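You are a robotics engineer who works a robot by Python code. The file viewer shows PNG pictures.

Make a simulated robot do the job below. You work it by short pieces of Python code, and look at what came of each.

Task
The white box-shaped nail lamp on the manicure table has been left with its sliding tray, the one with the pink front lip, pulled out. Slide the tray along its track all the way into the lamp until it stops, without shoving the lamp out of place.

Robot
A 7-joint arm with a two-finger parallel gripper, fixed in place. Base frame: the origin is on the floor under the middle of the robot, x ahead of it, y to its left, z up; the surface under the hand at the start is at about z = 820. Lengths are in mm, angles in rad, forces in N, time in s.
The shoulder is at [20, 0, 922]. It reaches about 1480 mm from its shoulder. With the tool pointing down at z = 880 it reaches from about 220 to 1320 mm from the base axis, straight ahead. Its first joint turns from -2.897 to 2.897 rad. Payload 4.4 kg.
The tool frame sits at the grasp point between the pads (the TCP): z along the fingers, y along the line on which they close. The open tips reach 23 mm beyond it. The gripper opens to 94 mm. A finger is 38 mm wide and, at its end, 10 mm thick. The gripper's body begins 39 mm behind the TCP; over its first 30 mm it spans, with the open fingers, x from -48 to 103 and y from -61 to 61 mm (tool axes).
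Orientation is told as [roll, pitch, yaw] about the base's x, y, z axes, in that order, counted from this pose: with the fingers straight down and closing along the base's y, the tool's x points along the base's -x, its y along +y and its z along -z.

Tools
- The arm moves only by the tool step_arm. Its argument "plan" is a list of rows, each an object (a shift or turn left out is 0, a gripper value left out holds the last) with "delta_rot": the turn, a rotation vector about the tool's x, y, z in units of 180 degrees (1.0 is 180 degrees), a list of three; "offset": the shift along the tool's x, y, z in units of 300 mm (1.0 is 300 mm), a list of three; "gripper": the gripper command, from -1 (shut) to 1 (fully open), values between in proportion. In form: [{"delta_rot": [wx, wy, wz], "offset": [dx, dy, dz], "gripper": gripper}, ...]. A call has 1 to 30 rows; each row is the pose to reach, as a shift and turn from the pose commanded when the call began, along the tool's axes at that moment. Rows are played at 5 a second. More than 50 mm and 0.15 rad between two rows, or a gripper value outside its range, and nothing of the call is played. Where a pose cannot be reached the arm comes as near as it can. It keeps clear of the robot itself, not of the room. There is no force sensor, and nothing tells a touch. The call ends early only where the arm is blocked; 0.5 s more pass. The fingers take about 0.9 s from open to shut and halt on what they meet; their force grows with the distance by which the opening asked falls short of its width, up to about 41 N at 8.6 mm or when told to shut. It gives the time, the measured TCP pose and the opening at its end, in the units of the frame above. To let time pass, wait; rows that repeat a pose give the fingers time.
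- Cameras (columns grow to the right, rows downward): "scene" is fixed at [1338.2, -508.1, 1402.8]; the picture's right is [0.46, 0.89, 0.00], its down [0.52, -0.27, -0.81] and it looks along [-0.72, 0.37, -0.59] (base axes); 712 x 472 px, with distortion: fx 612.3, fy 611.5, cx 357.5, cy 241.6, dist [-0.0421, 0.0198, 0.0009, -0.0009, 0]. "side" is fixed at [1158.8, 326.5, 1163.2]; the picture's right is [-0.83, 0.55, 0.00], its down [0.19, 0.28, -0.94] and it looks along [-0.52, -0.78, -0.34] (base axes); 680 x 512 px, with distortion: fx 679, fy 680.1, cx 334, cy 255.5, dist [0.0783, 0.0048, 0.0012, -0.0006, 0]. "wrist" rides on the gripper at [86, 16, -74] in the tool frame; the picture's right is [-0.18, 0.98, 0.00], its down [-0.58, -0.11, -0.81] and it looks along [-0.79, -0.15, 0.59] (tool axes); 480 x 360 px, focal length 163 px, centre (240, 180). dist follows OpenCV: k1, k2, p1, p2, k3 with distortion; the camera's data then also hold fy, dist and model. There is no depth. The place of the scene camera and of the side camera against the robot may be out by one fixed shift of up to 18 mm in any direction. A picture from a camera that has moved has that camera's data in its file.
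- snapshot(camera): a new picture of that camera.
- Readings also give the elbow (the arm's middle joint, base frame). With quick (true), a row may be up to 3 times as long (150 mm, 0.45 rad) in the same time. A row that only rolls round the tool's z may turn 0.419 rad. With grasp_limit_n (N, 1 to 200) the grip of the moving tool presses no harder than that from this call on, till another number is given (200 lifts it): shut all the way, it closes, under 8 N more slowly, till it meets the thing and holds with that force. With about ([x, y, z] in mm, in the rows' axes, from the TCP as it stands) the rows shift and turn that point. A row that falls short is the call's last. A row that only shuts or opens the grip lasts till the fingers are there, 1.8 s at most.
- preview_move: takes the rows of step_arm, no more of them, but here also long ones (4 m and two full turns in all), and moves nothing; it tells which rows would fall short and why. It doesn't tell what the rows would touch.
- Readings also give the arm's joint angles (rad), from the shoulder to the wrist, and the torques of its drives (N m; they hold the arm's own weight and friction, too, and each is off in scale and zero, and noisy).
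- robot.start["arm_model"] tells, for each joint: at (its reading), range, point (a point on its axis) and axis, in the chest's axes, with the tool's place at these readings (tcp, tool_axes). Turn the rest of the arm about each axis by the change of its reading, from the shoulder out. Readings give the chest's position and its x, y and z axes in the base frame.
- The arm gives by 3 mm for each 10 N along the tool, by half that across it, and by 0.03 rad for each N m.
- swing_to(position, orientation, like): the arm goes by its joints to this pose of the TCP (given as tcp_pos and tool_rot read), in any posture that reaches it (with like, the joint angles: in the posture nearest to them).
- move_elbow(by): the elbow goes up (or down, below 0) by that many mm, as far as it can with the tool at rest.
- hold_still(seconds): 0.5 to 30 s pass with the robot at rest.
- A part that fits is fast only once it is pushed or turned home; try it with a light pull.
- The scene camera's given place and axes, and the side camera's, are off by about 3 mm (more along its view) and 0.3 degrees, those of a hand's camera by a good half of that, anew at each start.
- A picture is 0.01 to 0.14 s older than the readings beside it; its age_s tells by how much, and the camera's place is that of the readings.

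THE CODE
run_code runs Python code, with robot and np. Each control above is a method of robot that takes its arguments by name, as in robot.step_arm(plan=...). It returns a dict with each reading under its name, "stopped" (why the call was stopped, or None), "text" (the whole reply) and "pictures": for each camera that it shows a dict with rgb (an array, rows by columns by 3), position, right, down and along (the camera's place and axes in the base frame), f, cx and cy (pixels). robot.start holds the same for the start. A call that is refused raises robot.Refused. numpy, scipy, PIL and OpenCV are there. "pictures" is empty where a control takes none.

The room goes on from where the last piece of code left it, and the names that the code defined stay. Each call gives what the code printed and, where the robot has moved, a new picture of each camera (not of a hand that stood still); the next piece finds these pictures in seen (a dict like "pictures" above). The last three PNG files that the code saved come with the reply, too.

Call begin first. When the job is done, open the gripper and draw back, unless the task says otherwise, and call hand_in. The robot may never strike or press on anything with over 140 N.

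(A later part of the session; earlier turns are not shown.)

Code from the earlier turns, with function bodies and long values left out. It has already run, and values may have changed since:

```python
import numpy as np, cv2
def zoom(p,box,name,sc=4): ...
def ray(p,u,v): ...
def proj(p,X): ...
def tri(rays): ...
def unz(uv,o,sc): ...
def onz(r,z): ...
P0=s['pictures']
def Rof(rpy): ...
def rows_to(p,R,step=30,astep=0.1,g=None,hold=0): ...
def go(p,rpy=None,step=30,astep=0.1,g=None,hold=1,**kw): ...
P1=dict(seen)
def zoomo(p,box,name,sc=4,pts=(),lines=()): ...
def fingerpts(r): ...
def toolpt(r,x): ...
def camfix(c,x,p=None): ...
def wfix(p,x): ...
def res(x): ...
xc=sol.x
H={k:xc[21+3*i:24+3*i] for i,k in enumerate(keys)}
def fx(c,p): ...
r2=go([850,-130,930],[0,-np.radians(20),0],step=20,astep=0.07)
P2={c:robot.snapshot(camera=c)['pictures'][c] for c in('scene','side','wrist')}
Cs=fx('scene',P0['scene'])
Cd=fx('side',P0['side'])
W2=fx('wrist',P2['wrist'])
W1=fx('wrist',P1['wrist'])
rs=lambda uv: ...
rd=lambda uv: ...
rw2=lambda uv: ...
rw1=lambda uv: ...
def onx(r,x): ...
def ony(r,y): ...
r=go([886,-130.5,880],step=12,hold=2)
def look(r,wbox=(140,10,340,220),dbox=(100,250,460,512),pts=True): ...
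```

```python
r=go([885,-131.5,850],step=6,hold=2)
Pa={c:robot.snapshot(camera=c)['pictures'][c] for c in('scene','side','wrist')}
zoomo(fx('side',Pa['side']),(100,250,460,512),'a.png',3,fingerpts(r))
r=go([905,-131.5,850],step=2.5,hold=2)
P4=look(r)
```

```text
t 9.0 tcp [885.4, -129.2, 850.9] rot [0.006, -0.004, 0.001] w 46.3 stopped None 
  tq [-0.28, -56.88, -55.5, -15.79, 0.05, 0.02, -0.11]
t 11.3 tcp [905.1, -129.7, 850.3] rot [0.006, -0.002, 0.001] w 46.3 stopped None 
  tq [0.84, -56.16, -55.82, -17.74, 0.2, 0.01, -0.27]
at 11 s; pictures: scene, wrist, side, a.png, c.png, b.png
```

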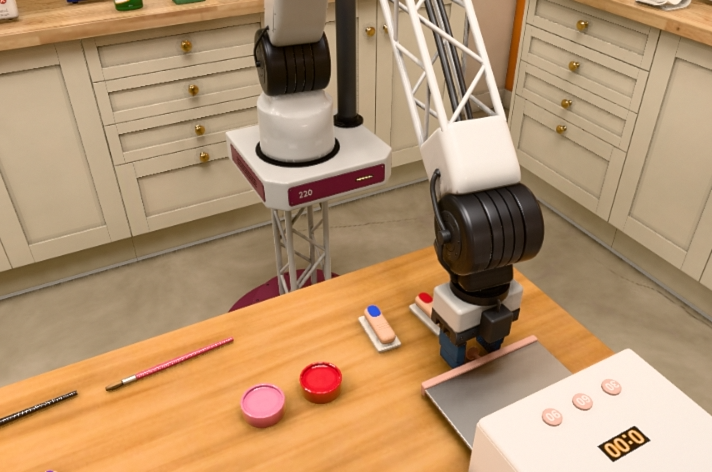

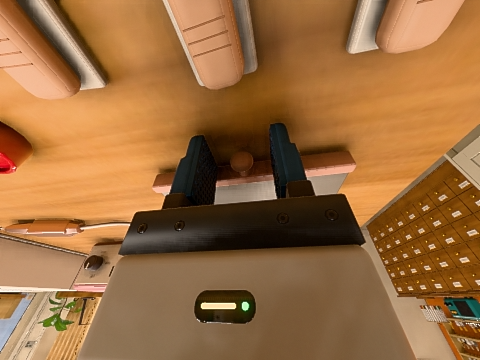

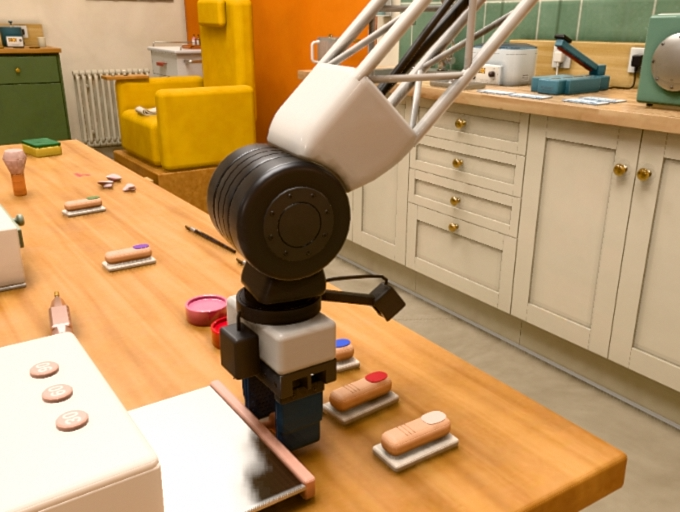

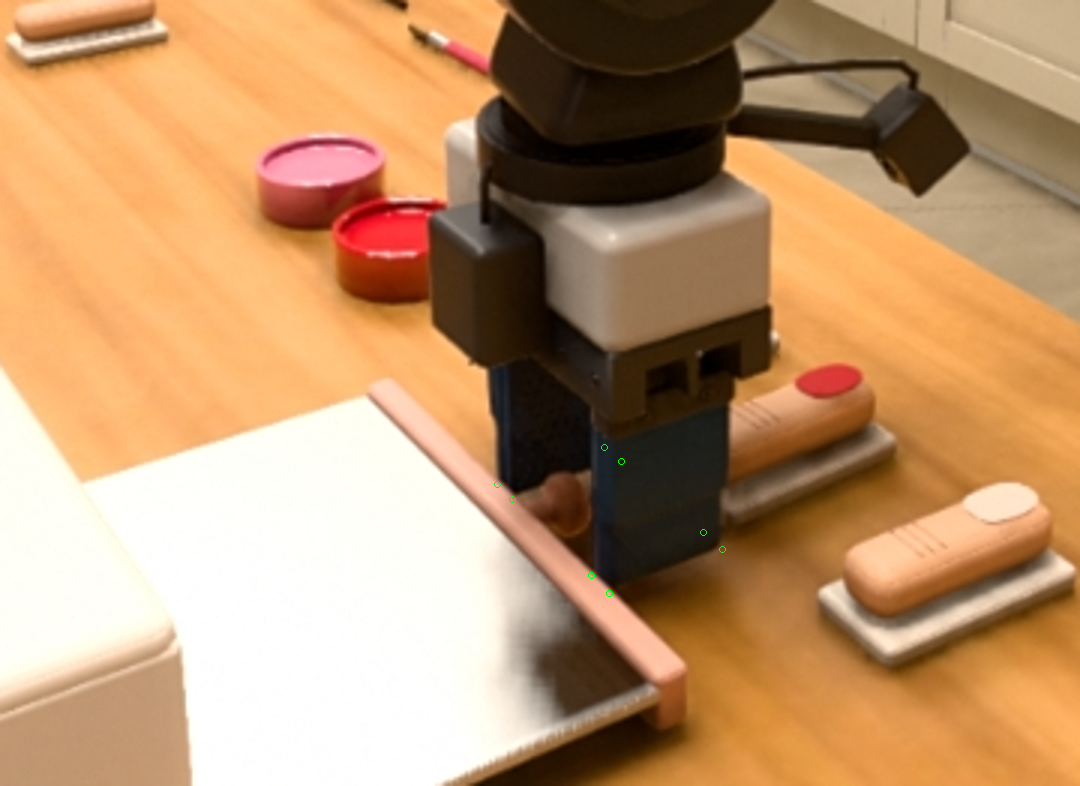

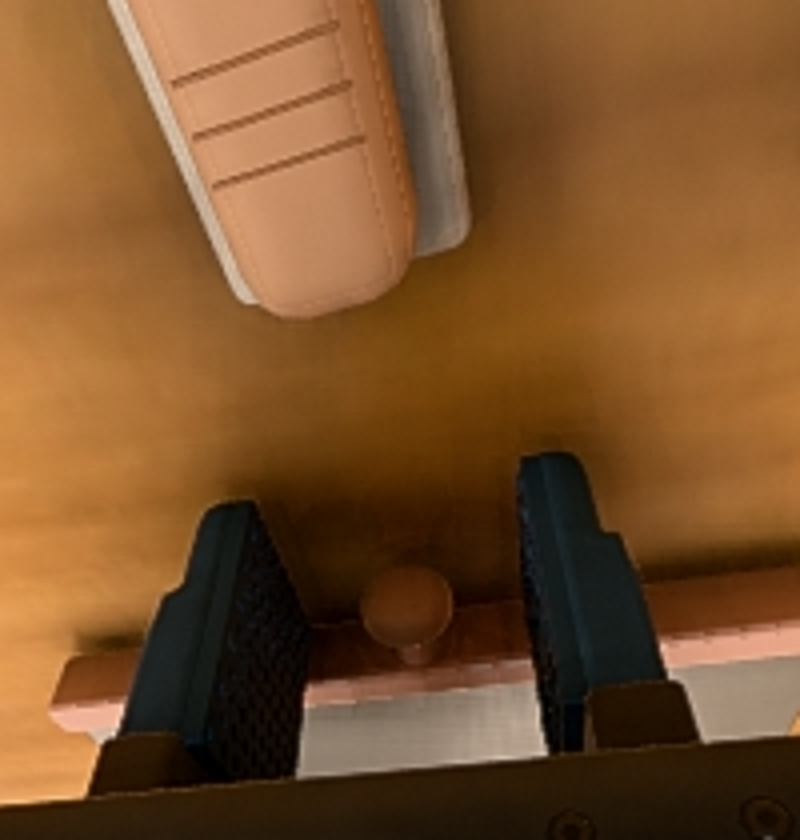

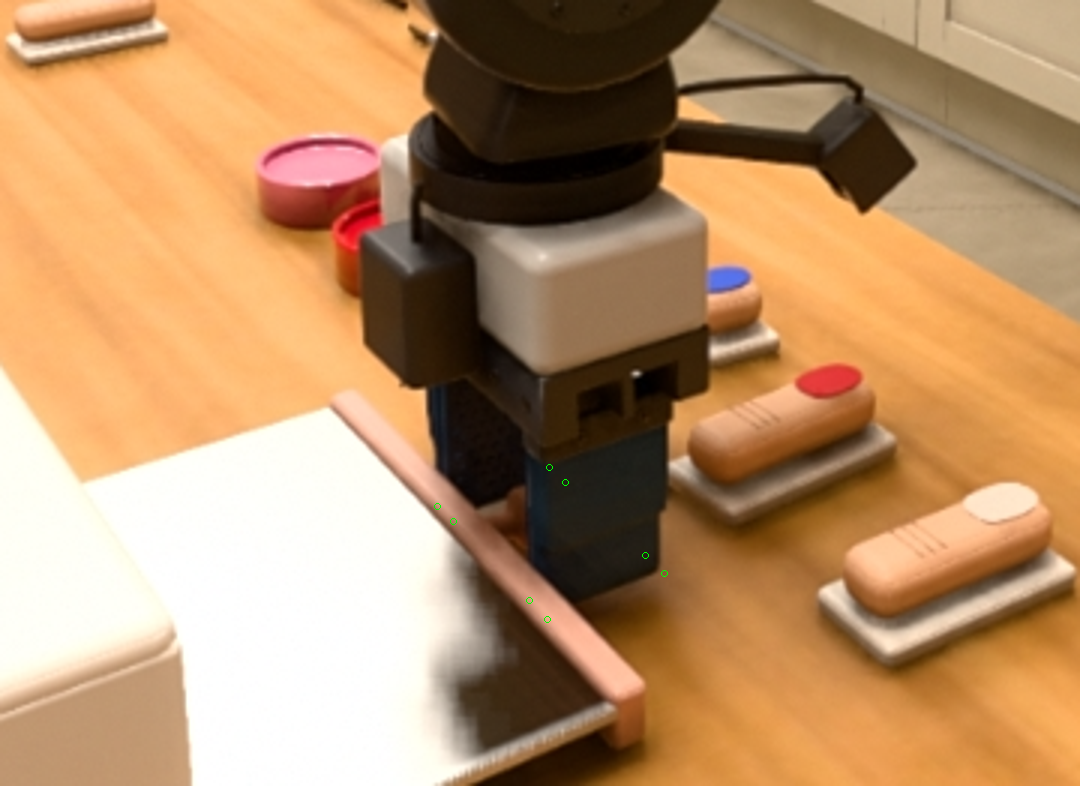

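```python
def shift(a,b,box):
    x0,y0,x1,y1=box
    f=lambda p:cv2.GaussianBlur(p['rgb'][y0:y1,x0:x1].astype(np.float32).mean(2),(0,0),0.8)
    M=np.eye(2,3,dtype=np.float32)
    cc,M=cv2.findTransformECC(f(a),f(b),M,cv2.MOTION_TRANSLATION,(3,100,1e-6),None,1)
    return np.round(M[:,2].astype(float),2).tolist(),round(cc,3)
def lamp(P):
    print('lamp px shift: side',shift(P0['side'],P['side'],(20,355,98,436)),'scene',shift(P0['scene'],P['scene'],(590,418,660,468)))
lamp(P4)
r=go([950,-131.5,850],step=4,hold=2)
P5=look(r);lamp(P5)
```

```text
lamp px shift: side ([0.01, -0.01], 1.0) scene ([0.0, 0.0], 1.0)
t 14.2 tcp [950.8, -131.2, 850.7] rot [0.006, -0.002, 0.001] w 46.3 stopped None 
  tq [0.9, -60.16, -57.42, -17.47, 0.07, -0.14, -0.16]
lamp px shift: side ([0.02, -0.01], 1.0) scene ([0.01, 0.01], 1.0)
at 14 s; pictures: scene, wrist, side, c.png, b.png
```

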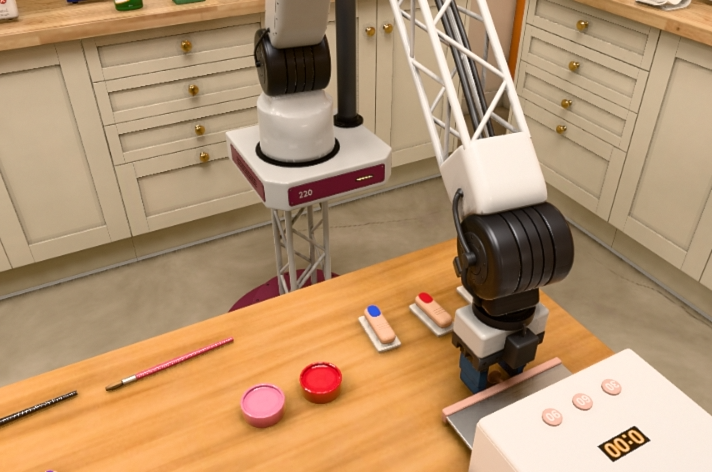

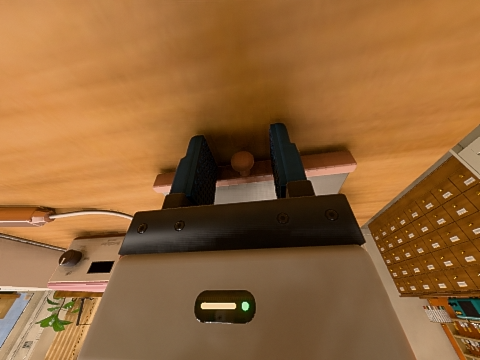

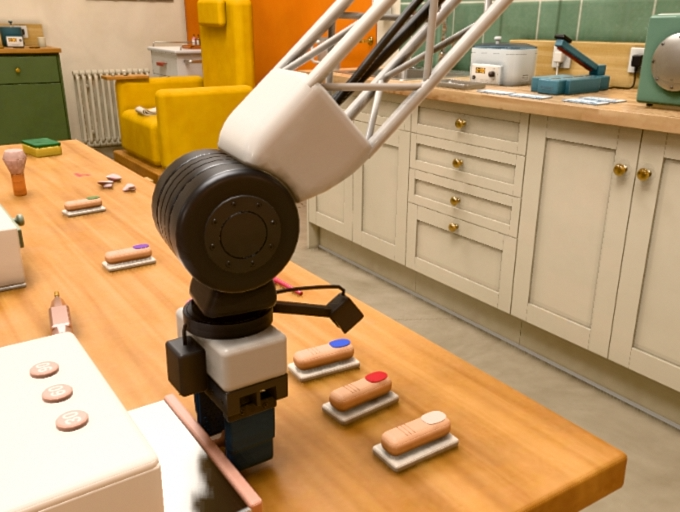

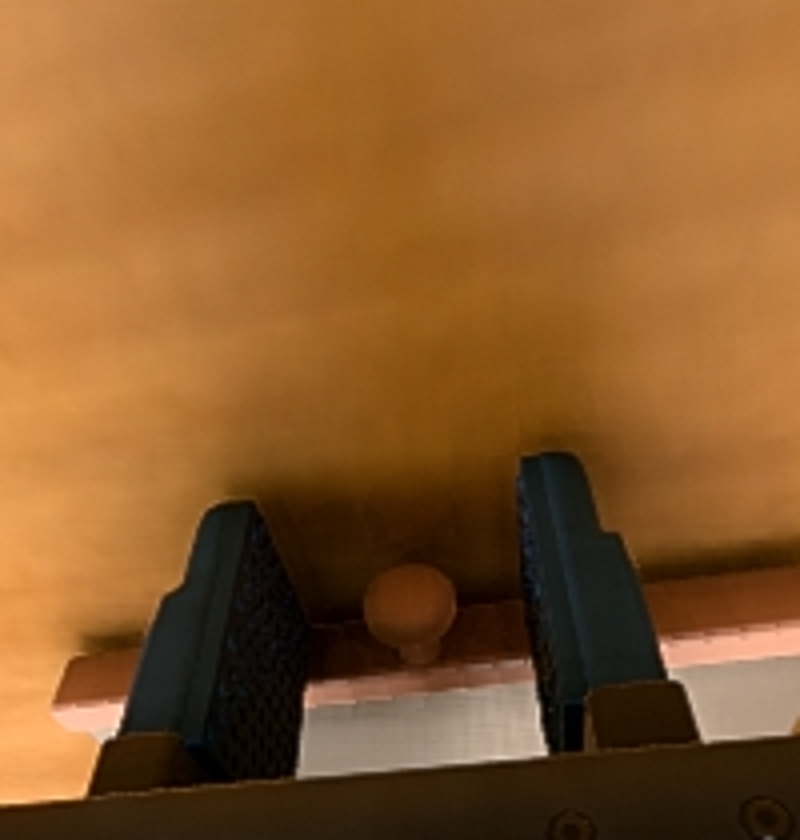

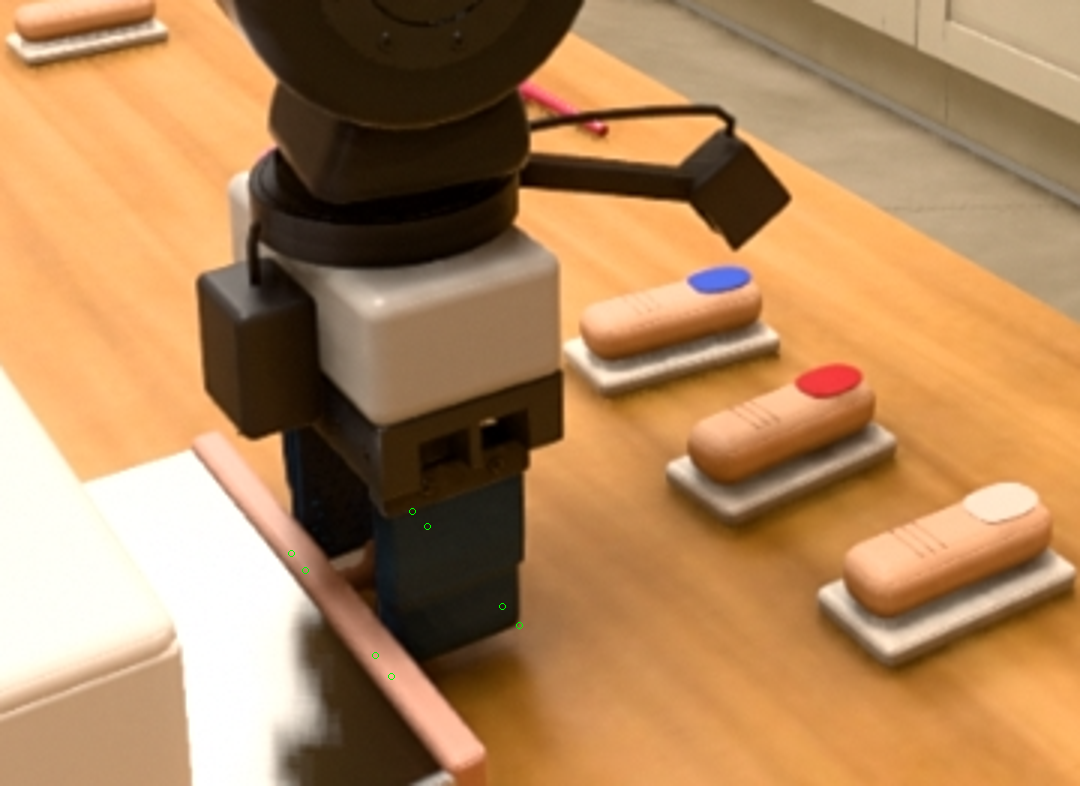

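```python
r=go([935,-131.5,851],step=5,hold=0)
r=go([910,-131.5,866],step=8,hold=0)
th=np.radians(14)
r=go([912,-131.5,866],[0,-th,0],astep=0.05,g=-1,hold=3,grasp_limit_n=15)
r=go([915,-131.5,852],step=4,hold=2)
P6=look(r);lamp(P6)
```

```text
t 15.4 tcp [934.7, -129.2, 851.3] rot [0.006, -0.004, 0.001] w 46.3 stopped None 
  tq [0.0, -58.68, -57.26, -17.57, 0.25, 0.19, -0.25]
t 16.6 tcp [908.3, -130.3, 865.9] rot [0.004, -0.004, 0.001] w 46.3 stopped None 
  tq [0.87, -56.03, -55.22, -17.18, 0.17, 0.3, -0.01]
t 18.7 tcp [913.2, -130.9, 866.6] rot [0.001, -0.241, 0.001] w 19.4 stopped None 
  tq [1.1, -53.69, -55.61, -17.07, 0.3, -0.12, -0.05]
t 20.1 tcp [915.5, -130.3, 852.5] rot [0.001, -0.241, 0.001] w 0.1 stopped None 
  tq [-0.39, -55.57, -54.92, -15.2, 0.2, -0.31, -0.28]
lamp px shift: side ([0.01, -0.01], 1.0) scene ([0.01, 0.01], 1.0)
at 20 s; pictures: scene, wrist, side, c.png, b.png
```

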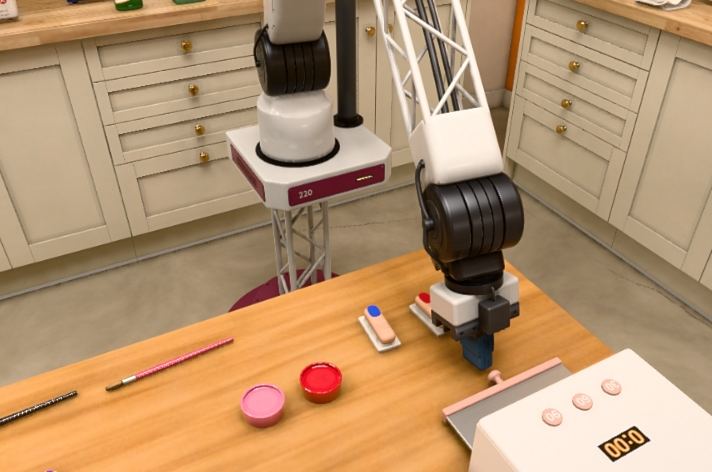

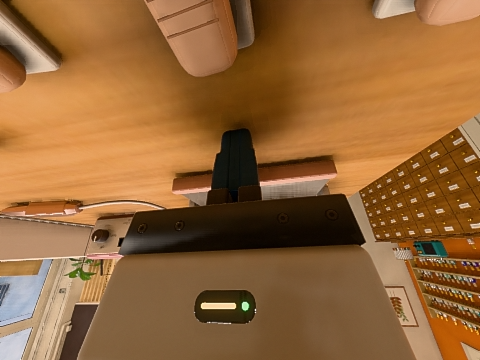

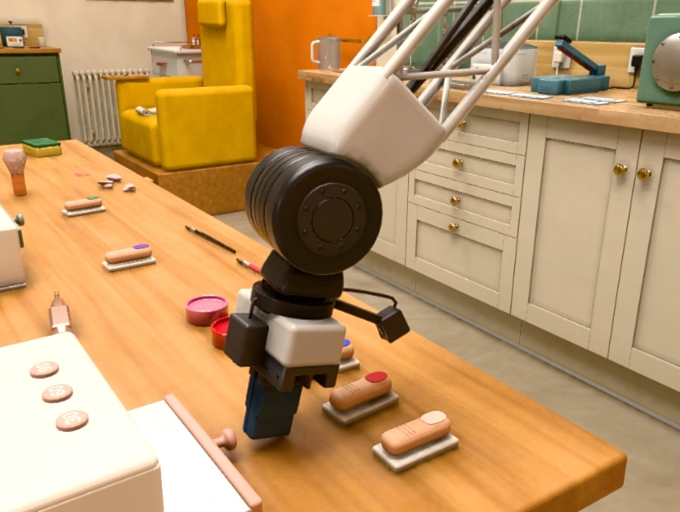

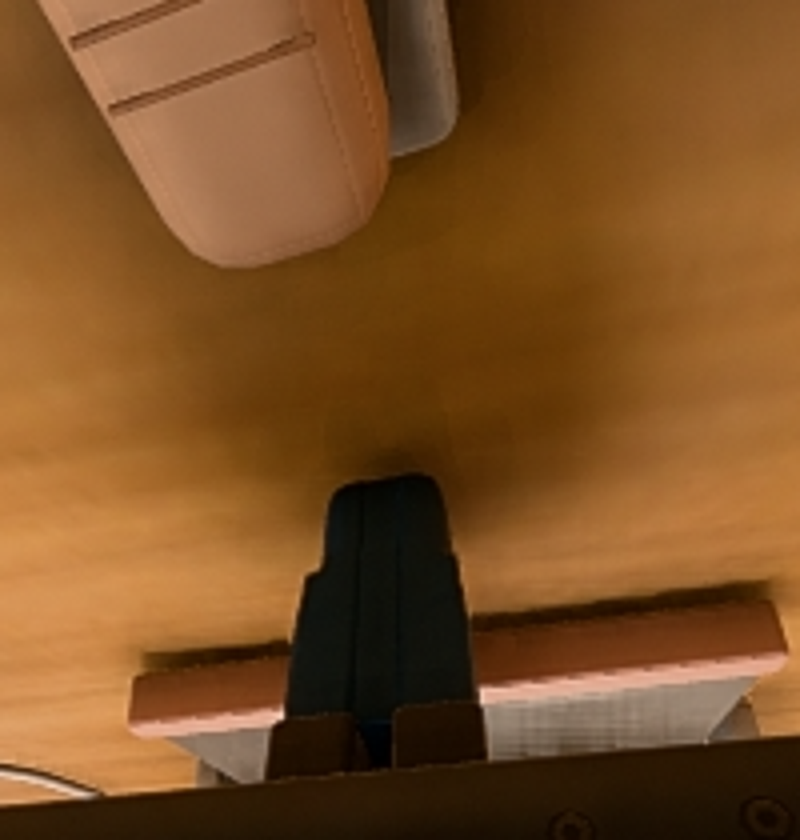

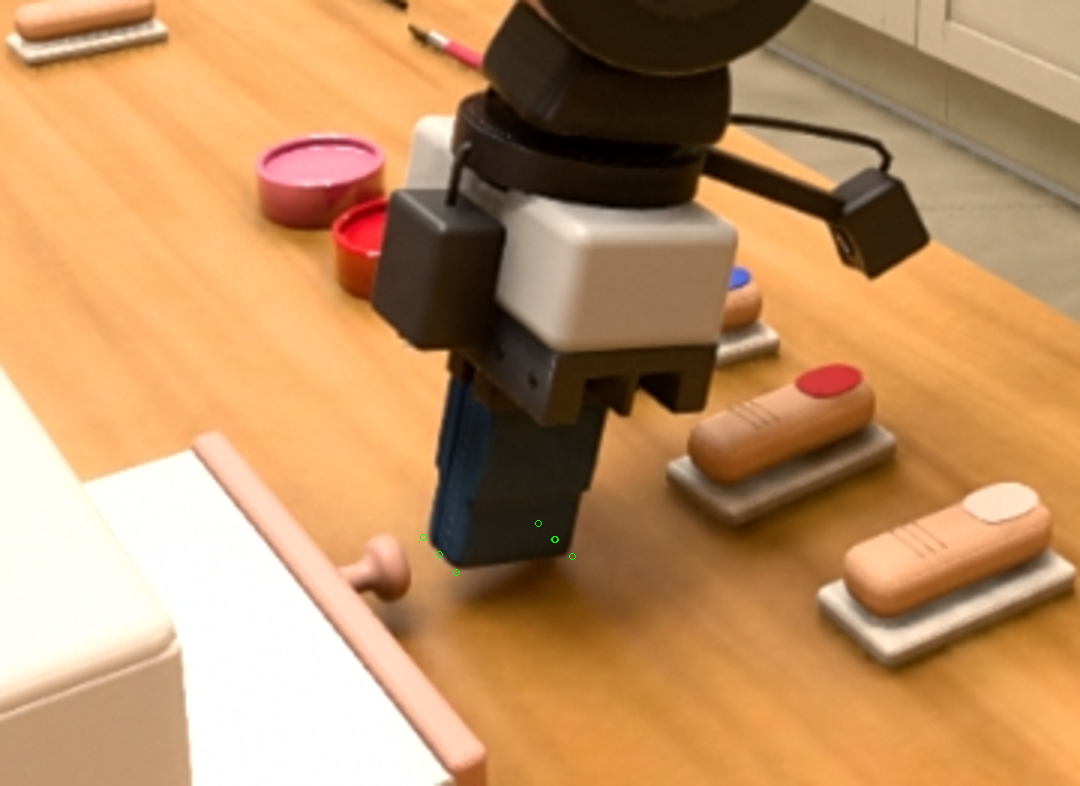

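```python
th=np.radians(12.5)
r=go([919,-131.5,850.5],[0,-th,0],step=3,hold=0)
r=go([962,-131.5,850.5],step=3,hold=2)
P7=look(r,dbox=(60,280,360,512));lamp(P7)
def lipx(P):
    pass
```

```text
t 20.8 tcp [919.6, -130.6, 851.8] rot [0.0, -0.222, 0.001] w 0.1 stopped None 
  tq [1.23, -56.6, -56.1, -17.3, 0.25, -0.34, -0.14]
t 24.3 tcp [961.0, -129.9, 850.2] rot [0.0, -0.222, 0.001] w 0.1 stopped None 
  tq [-1.0, -59.74, -57.3, -18.59, 0.25, -0.44, -0.23]
lamp px shift: side ([-0.01, -0.01], 1.0) scene ([0.01, 0.01], 1.0)
at 24 s; pictures: scene, wrist, side, c.png, b.png
```

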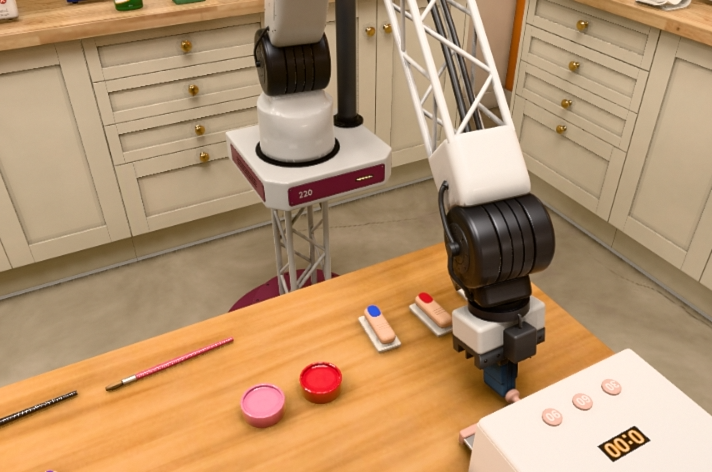

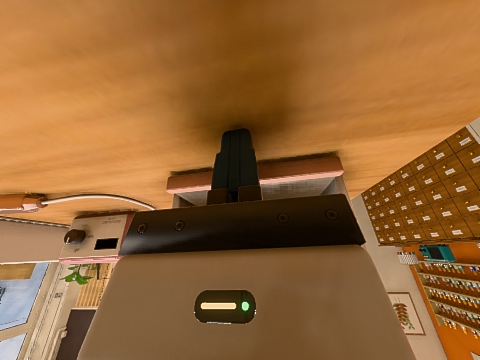

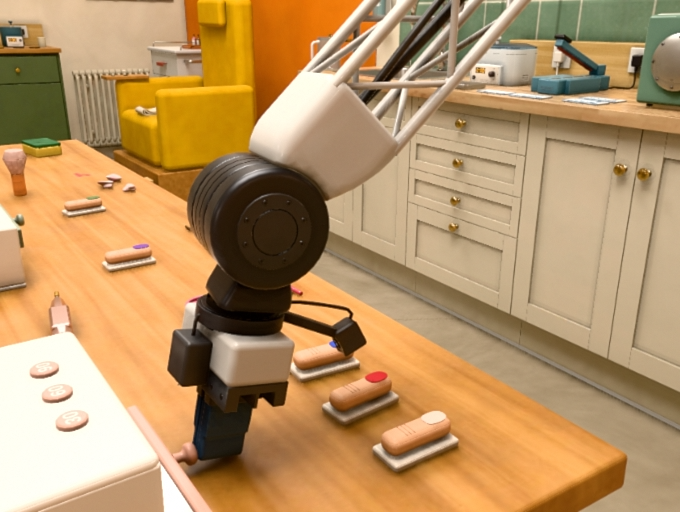

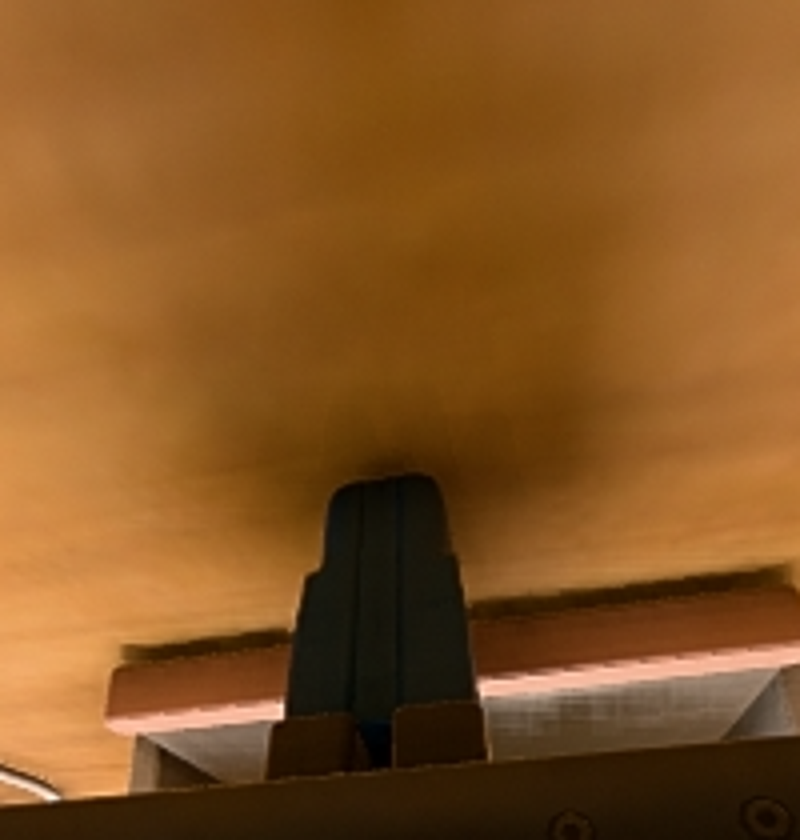

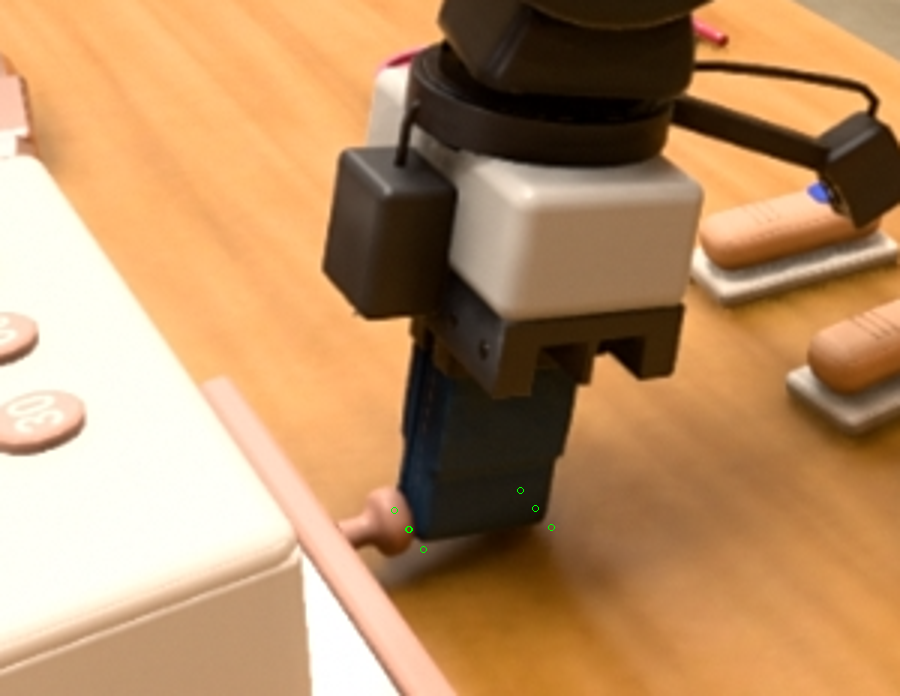

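```python
print('lip end now',onz(ray(Cd,*unz((217,383),(60,280),3)),840.5),'at start',onz(ray(Cd,*unz((908,313),(0,300),4)),840.5))
def creep(xs):
    for x in xs:
        r=go([x,-131.5,850.5],step=1.5,hold=1)
        p=robot.snapshot(camera='side')['pictures']['side']
        sh,cc=shift(P0['side'],p,(20,355,98,436))
        print('   cmd',x,'lag',round(x-r['tcp_pos'][0],1),'lamp',sh,cc)
        if np.hypot(*sh)>0.15 or r['stopped'] or x-r['tcp_pos'][0]>3: 
            print('STOP');break
    return r
r=creep([967,972,976,979,982,984,986])
P8=look(r,wbox=(140,110,380,220),dbox=(60,280,360,512));lamp(P8)
```

```text
lip end now [1007.8 -216.   840.5] at start [ 917.2 -215.9  840.5]
t 25.4 tcp [967.1, -130.9, 849.5] rot [0.0, -0.222, 0.001] w 0.1 stopped None 
  tq [0.65, -59.29, -57.33, -17.3, 0.37, -0.06, -0.1]
   cmd 967 lag -0.1 lamp [-0.01, -0.0] 1.0
t 26.5 tcp [971.6, -130.8, 850.3] rot [0.0, -0.222, 0.001] w 0.1 stopped None 
  tq [-0.06, -59.48, -57.46, -17.16, 0.15, -0.28, -0.26]
   cmd 972 lag 0.4 lamp [-0.02, 0.0] 1.0
t 27.7 tcp [976.8, -130.5, 850.2] rot [0.0, -0.222, 0.001] w 0.1 stopped None 
  tq [0.68, -59.17, -56.58, -17.07, 0.28, -0.31, -0.18]
   cmd 976 lag -0.8 lamp [-0.02, 0.0] 1.0
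t 28.4 tcp [978.8, -129.3, 850.6] rot [0.0, -0.222, 0.001] w 0.1 stopped None 
  tq [1.28, -59.79, -58.17, -17.28, 0.22, -0.36, -0.12]
   cmd 979 lag 0.2 lamp [-0.01, -0.0] 1.0
t 29.1 tcp [982.1, -130.3, 850.3] rot [0.0, -0.222, 0.001] w 0.1 stopped None 
  tq [0.0, -59.23, -57.02, -16.51, 0.32, -0.36, -0.24]
   cmd 982 lag -0.1 lamp [-0.03, 0.01] 1.0
t 29.8 tcp [983.4, -130.0, 850.9] rot [0.0, -0.222, 0.001] w 0.1 stopped None 
  tq [-0.15, -60.02, -59.02, -17.46, 0.33, -0.13, -0.11]
   cmd 984 lag 0.6 lamp [-0.03, 0.0] 1.0
t 30.5 tcp [986.1, -128.8, 851.0] rot [0.0, -0.222, 0.001] w 0.1 stopped None 
  tq [0.16, -59.76, -57.6, -18.45, 0.32, -0.2, -0.21]
   cmd 986 lag -0.1 lamp [-0.0, 0.02] 0.999
lamp px shift: side ([-0.0, -0.0], 0.999) scene ([0.02, 0.02], 1.0)
at 31 s; pictures: scene, wrist, side, c.png, b.png
```

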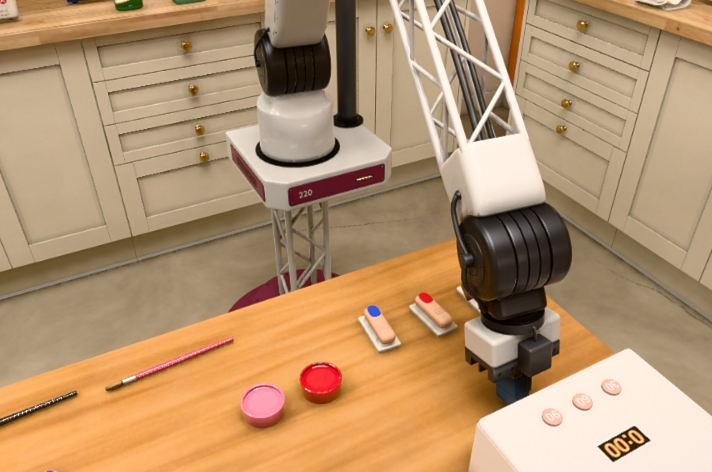

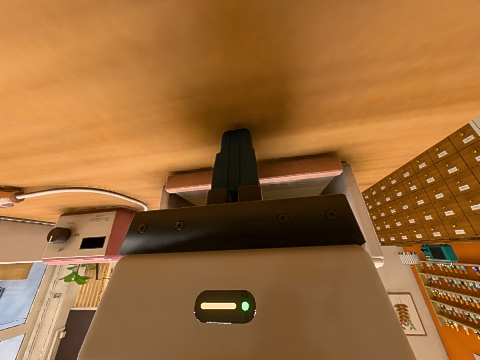

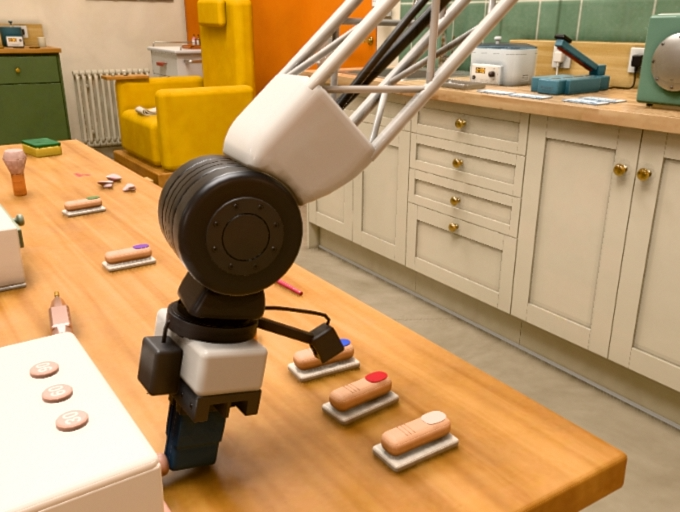

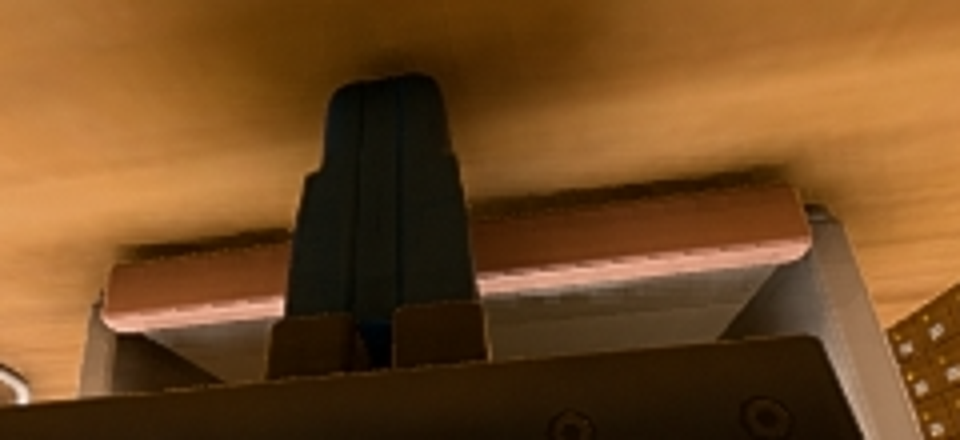

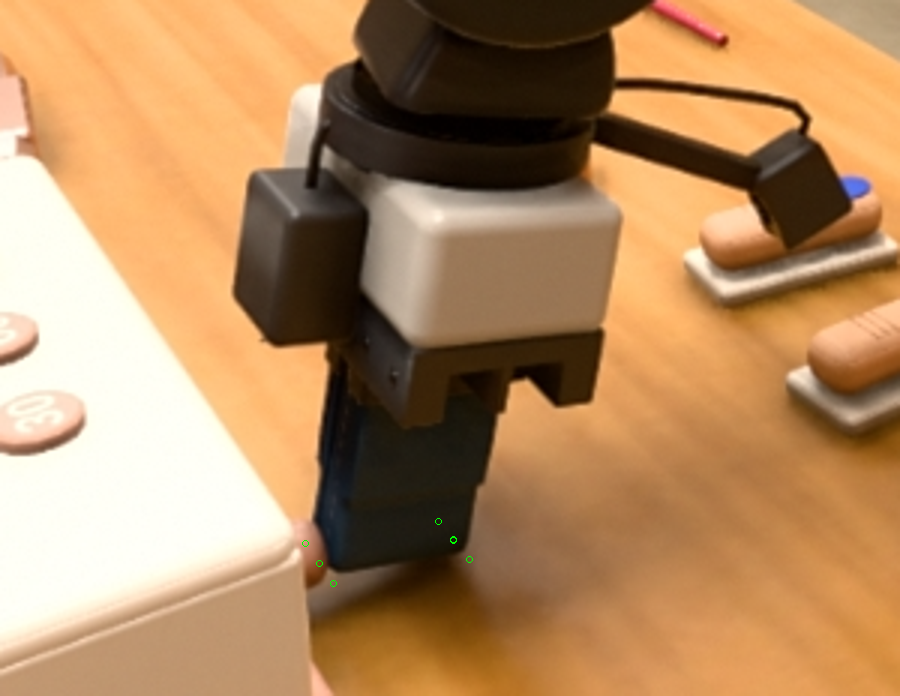

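```python
r=creep([987.5,989,990,991,992,993,994,995,996,997,998,999,1000])
P9=look(r,wbox=(140,110,380,220),dbox=(60,280,360,512));lamp(P9)
```

```text
t 31.1 tcp [986.5, -130.3, 850.8] rot [0.0, -0.222, 0.001] w 0.1 stopped None 
  tq [1.44, -60.46, -58.56, -17.88, 0.28, -0.21, -0.18]
   cmd 987.5 lag 1.0 lamp [-0.03, 0.01] 1.0
t 31.5 tcp [989.2, -130.0, 851.4] rot [0.002, -0.224, -0.001] w 0.1 stopped None 
  tq [-0.02, -60.89, -58.25, -17.48, 0.27, -0.42, -0.04]
   cmd 989 lag -0.2 lamp [-0.0, 0.01] 0.999
t 32.1 tcp [989.4, -130.8, 850.4] rot [0.001, -0.22, -0.001] w 0.1 stopped None 
  tq [0.93, -62.55, -58.73, -18.32, 0.43, -0.41, -0.13]
   cmd 990 lag 0.6 lamp [-0.0, 0.01] 0.999
t 32.6 tcp [990.4, -130.5, 850.1] rot [0.001, -0.22, -0.001] w 0.1 stopped None 
  tq [-0.58, -62.33, -59.28, -18.21, 0.16, -0.3, -0.22]
   cmd 991 lag 0.6 lamp [-0.04, 0.02] 0.998
t 33.1 tcp [990.7, -130.2, 850.0] rot [0.001, -0.219, -0.002] w 0.1 stopped None 
  tq [0.0, -61.42, -60.56, -19.56, 0.45, -0.94, -0.19]
   cmd 992 lag 1.3 lamp [-0.39, 0.1] 0.926
STOP
lamp px shift: side ([-0.39, 0.12], 0.929) scene ([0.24, 0.21], 0.987)
at 33 s; pictures: scene, wrist, side, c.png, b.png
```

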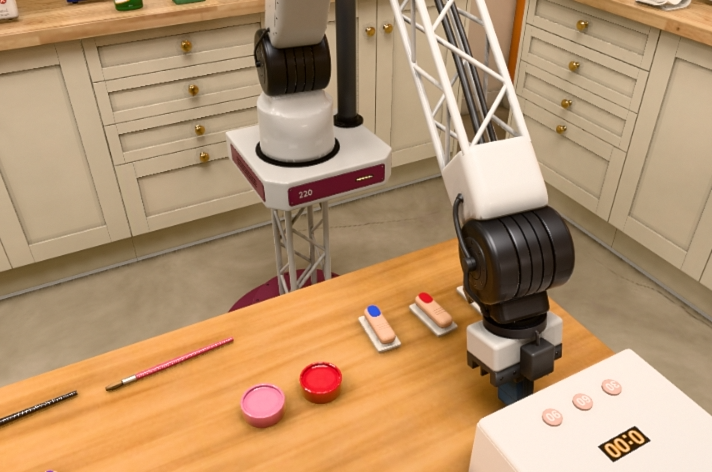

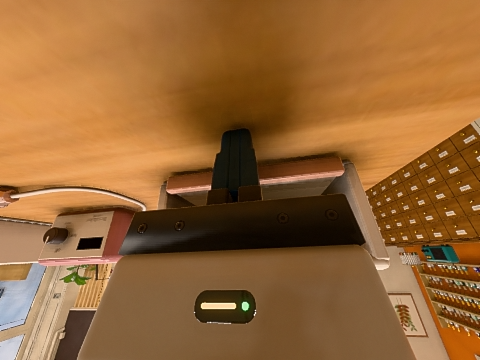

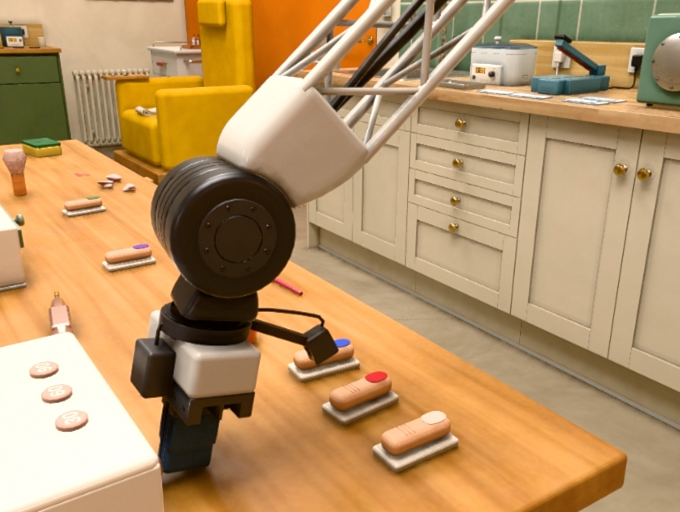

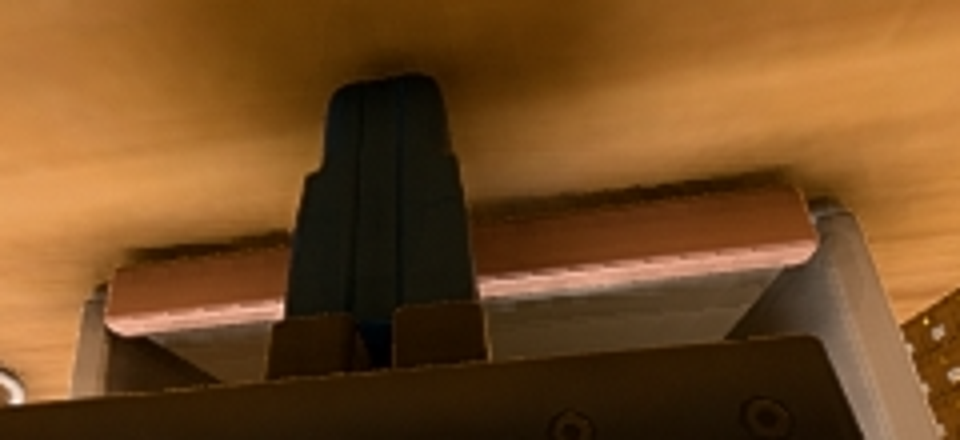

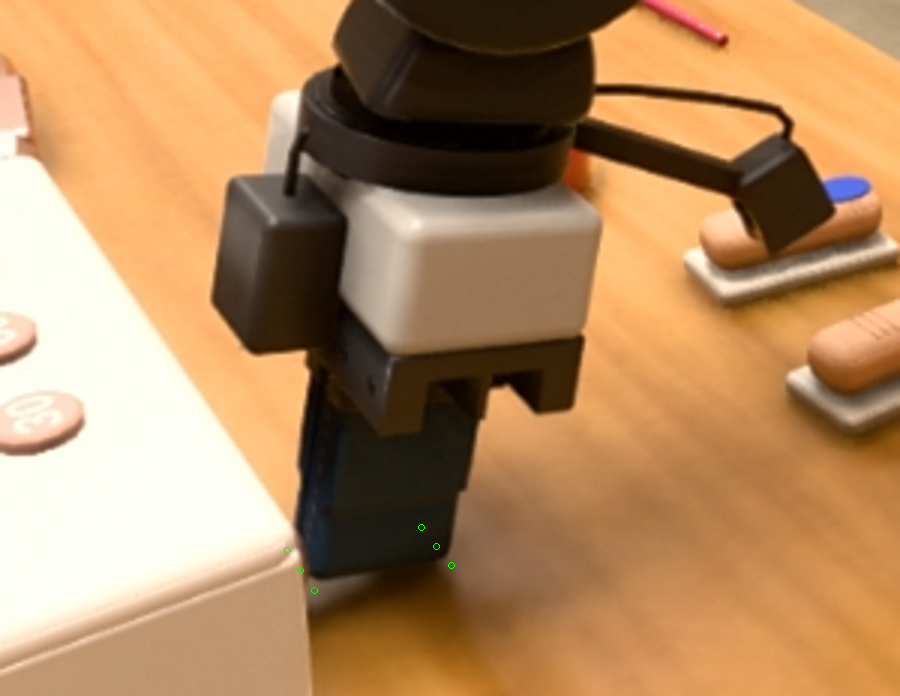

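```python
r=go([975,-131.5,852],step=4,hold=0)
r=go([945,-131.5,880],[0,-np.radians(20),0],step=10,astep=0.05,g=1,hold=4,grasp_limit_n=200)
P10=look(r,wbox=(110,90,390,230),dbox=(0,300,300,512));lamp(P10)
```

```text
t 34.6 tcp [975.9, -129.2, 851.1] rot [0.001, -0.219, -0.001] w 0.1 stopped None 
  tq [1.5, -59.63, -57.11, -18.21, 0.23, -0.12, -0.09]
t 36.4 tcp [946.2, -131.5, 880.0] rot [0.001, -0.35, -0.002] w 94.1 stopped None 
  tq [0.81, -54.26, -55.7, -16.44, 0.25, -0.23, -0.11]
lamp px shift: side ([-0.37, 0.1], 0.915) scene ([0.22, 0.21], 0.987)
at 36 s; pictures: scene, wrist, side, c.png, b.png
```

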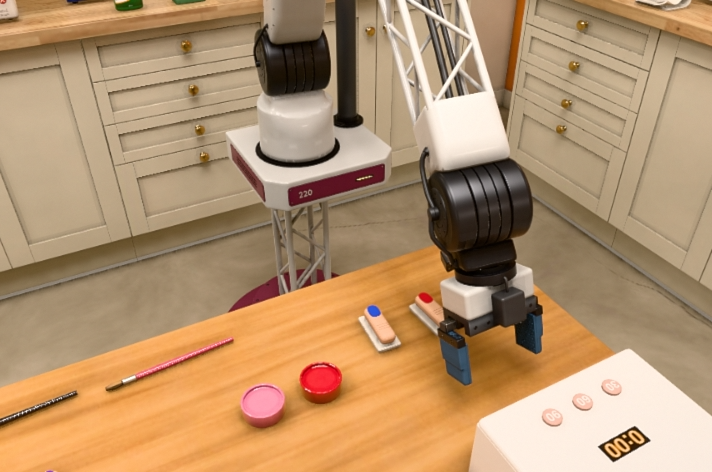

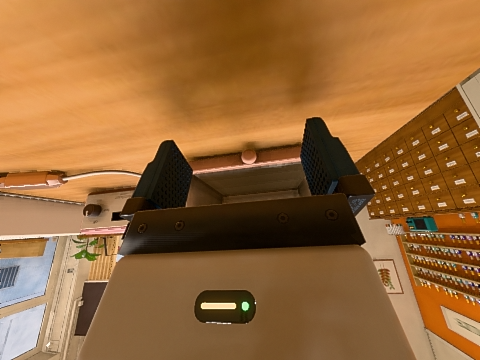

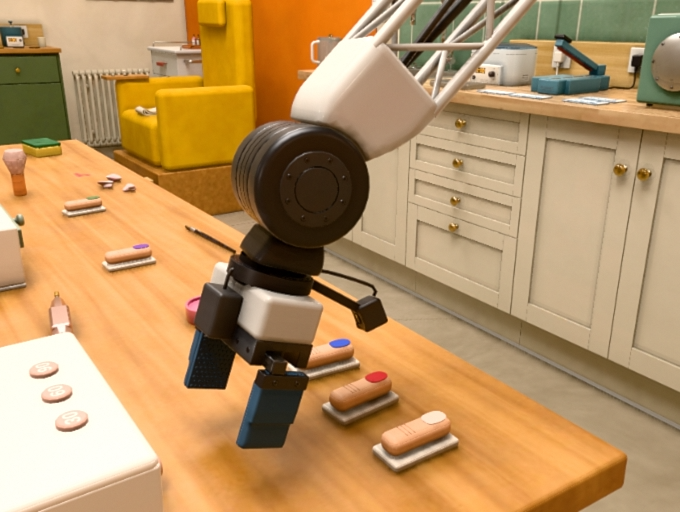

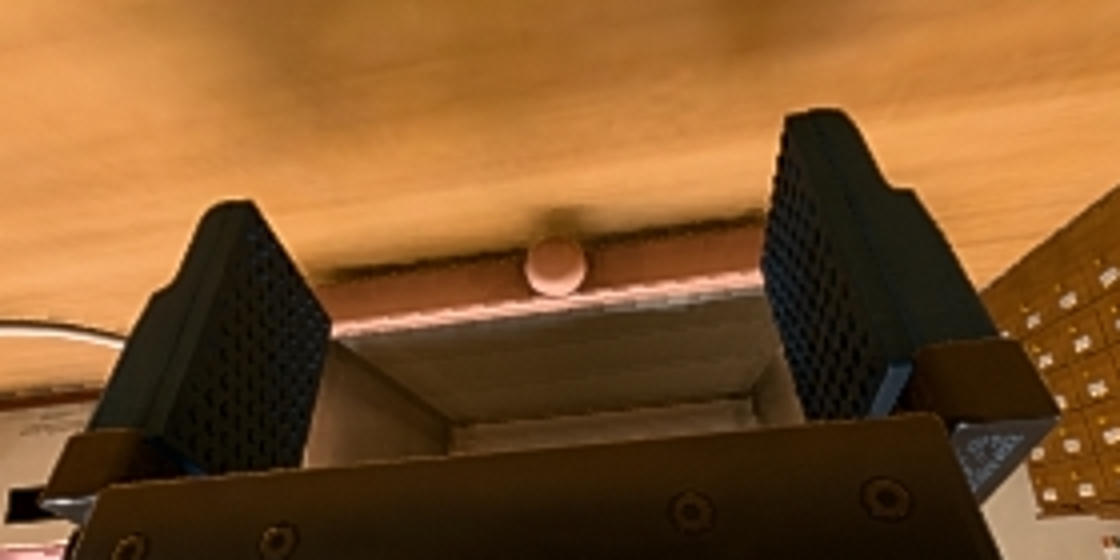

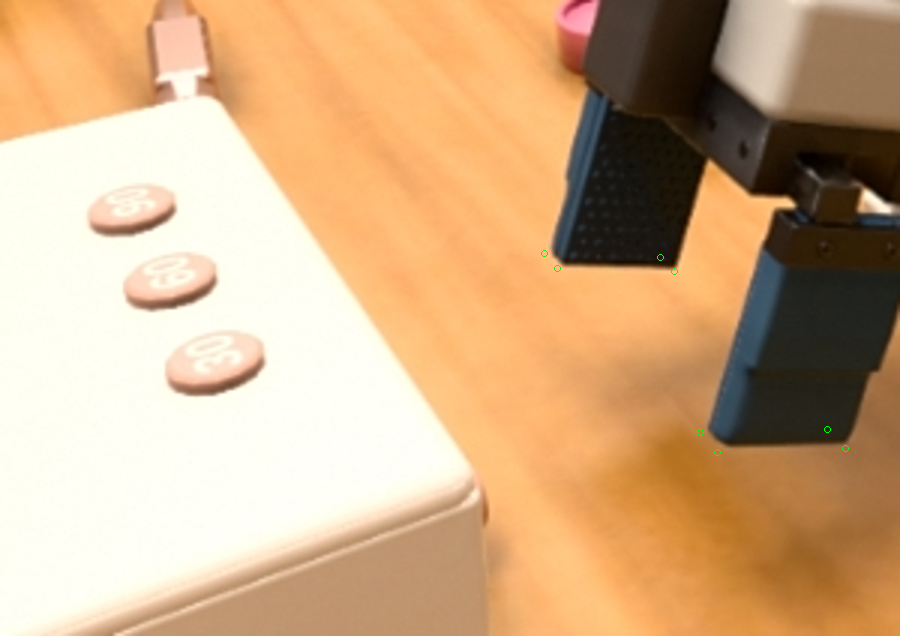

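```python
def cents(p):
    out=[]
    for (u,v) in [(44,369),(57,393),(72,420)]:
        a=p['rgb'][v-12:v+13,u-21:u+22].astype(float)
        m=np.clip((a[...,0]-a[...,1]-12)/20,0,1)
        from scipy import ndimage as ni
        m=np.maximum(m,ni.binary_erosion(ni.binary_fill_holes(ni.binary_closing(m>0.5,iterations=2)),iterations=1))
        out.append(np.array(ni.center_of_mass(m))[::-1]+[u-21,v-12])
    return np.array(out)
with np.printoptions(precision=2): print(cents(P10['side'])-cents(P0['side']))
r=go([945,-131.5,990],[0,0,0],step=25,astep=0.08,hold=0)
r=go([1085,-146,985],step=25,hold=2)
P11={c:robot.snapshot(camera=c)['pictures'][c] for c in('scene','side','wrist')}
zoomo(fx('wrist',P11['wrist']),(90,0,370,140),'c.png',5)
```

```text
[[-0.26 -0.06]
 [-0.44  0.11]
 [-0.47  0.14]]
t 38.0 tcp [945.2, -129.4, 989.7] rot [-0.002, -0.003, -0.001] w 94.1 stopped None 
  tq [0.59, -56.39, -57.02, -18.42, 0.31, 0.24, -0.04]
t 39.9 tcp [1086.1, -145.8, 986.3] rot [-0.002, -0.001, 0.0] w 94.1 stopped None 
  tq [0.22, -69.99, -61.34, -19.91, 0.32, 0.28, -0.27]
at 40 s; pictures: scene, wrist, side, c.png
```

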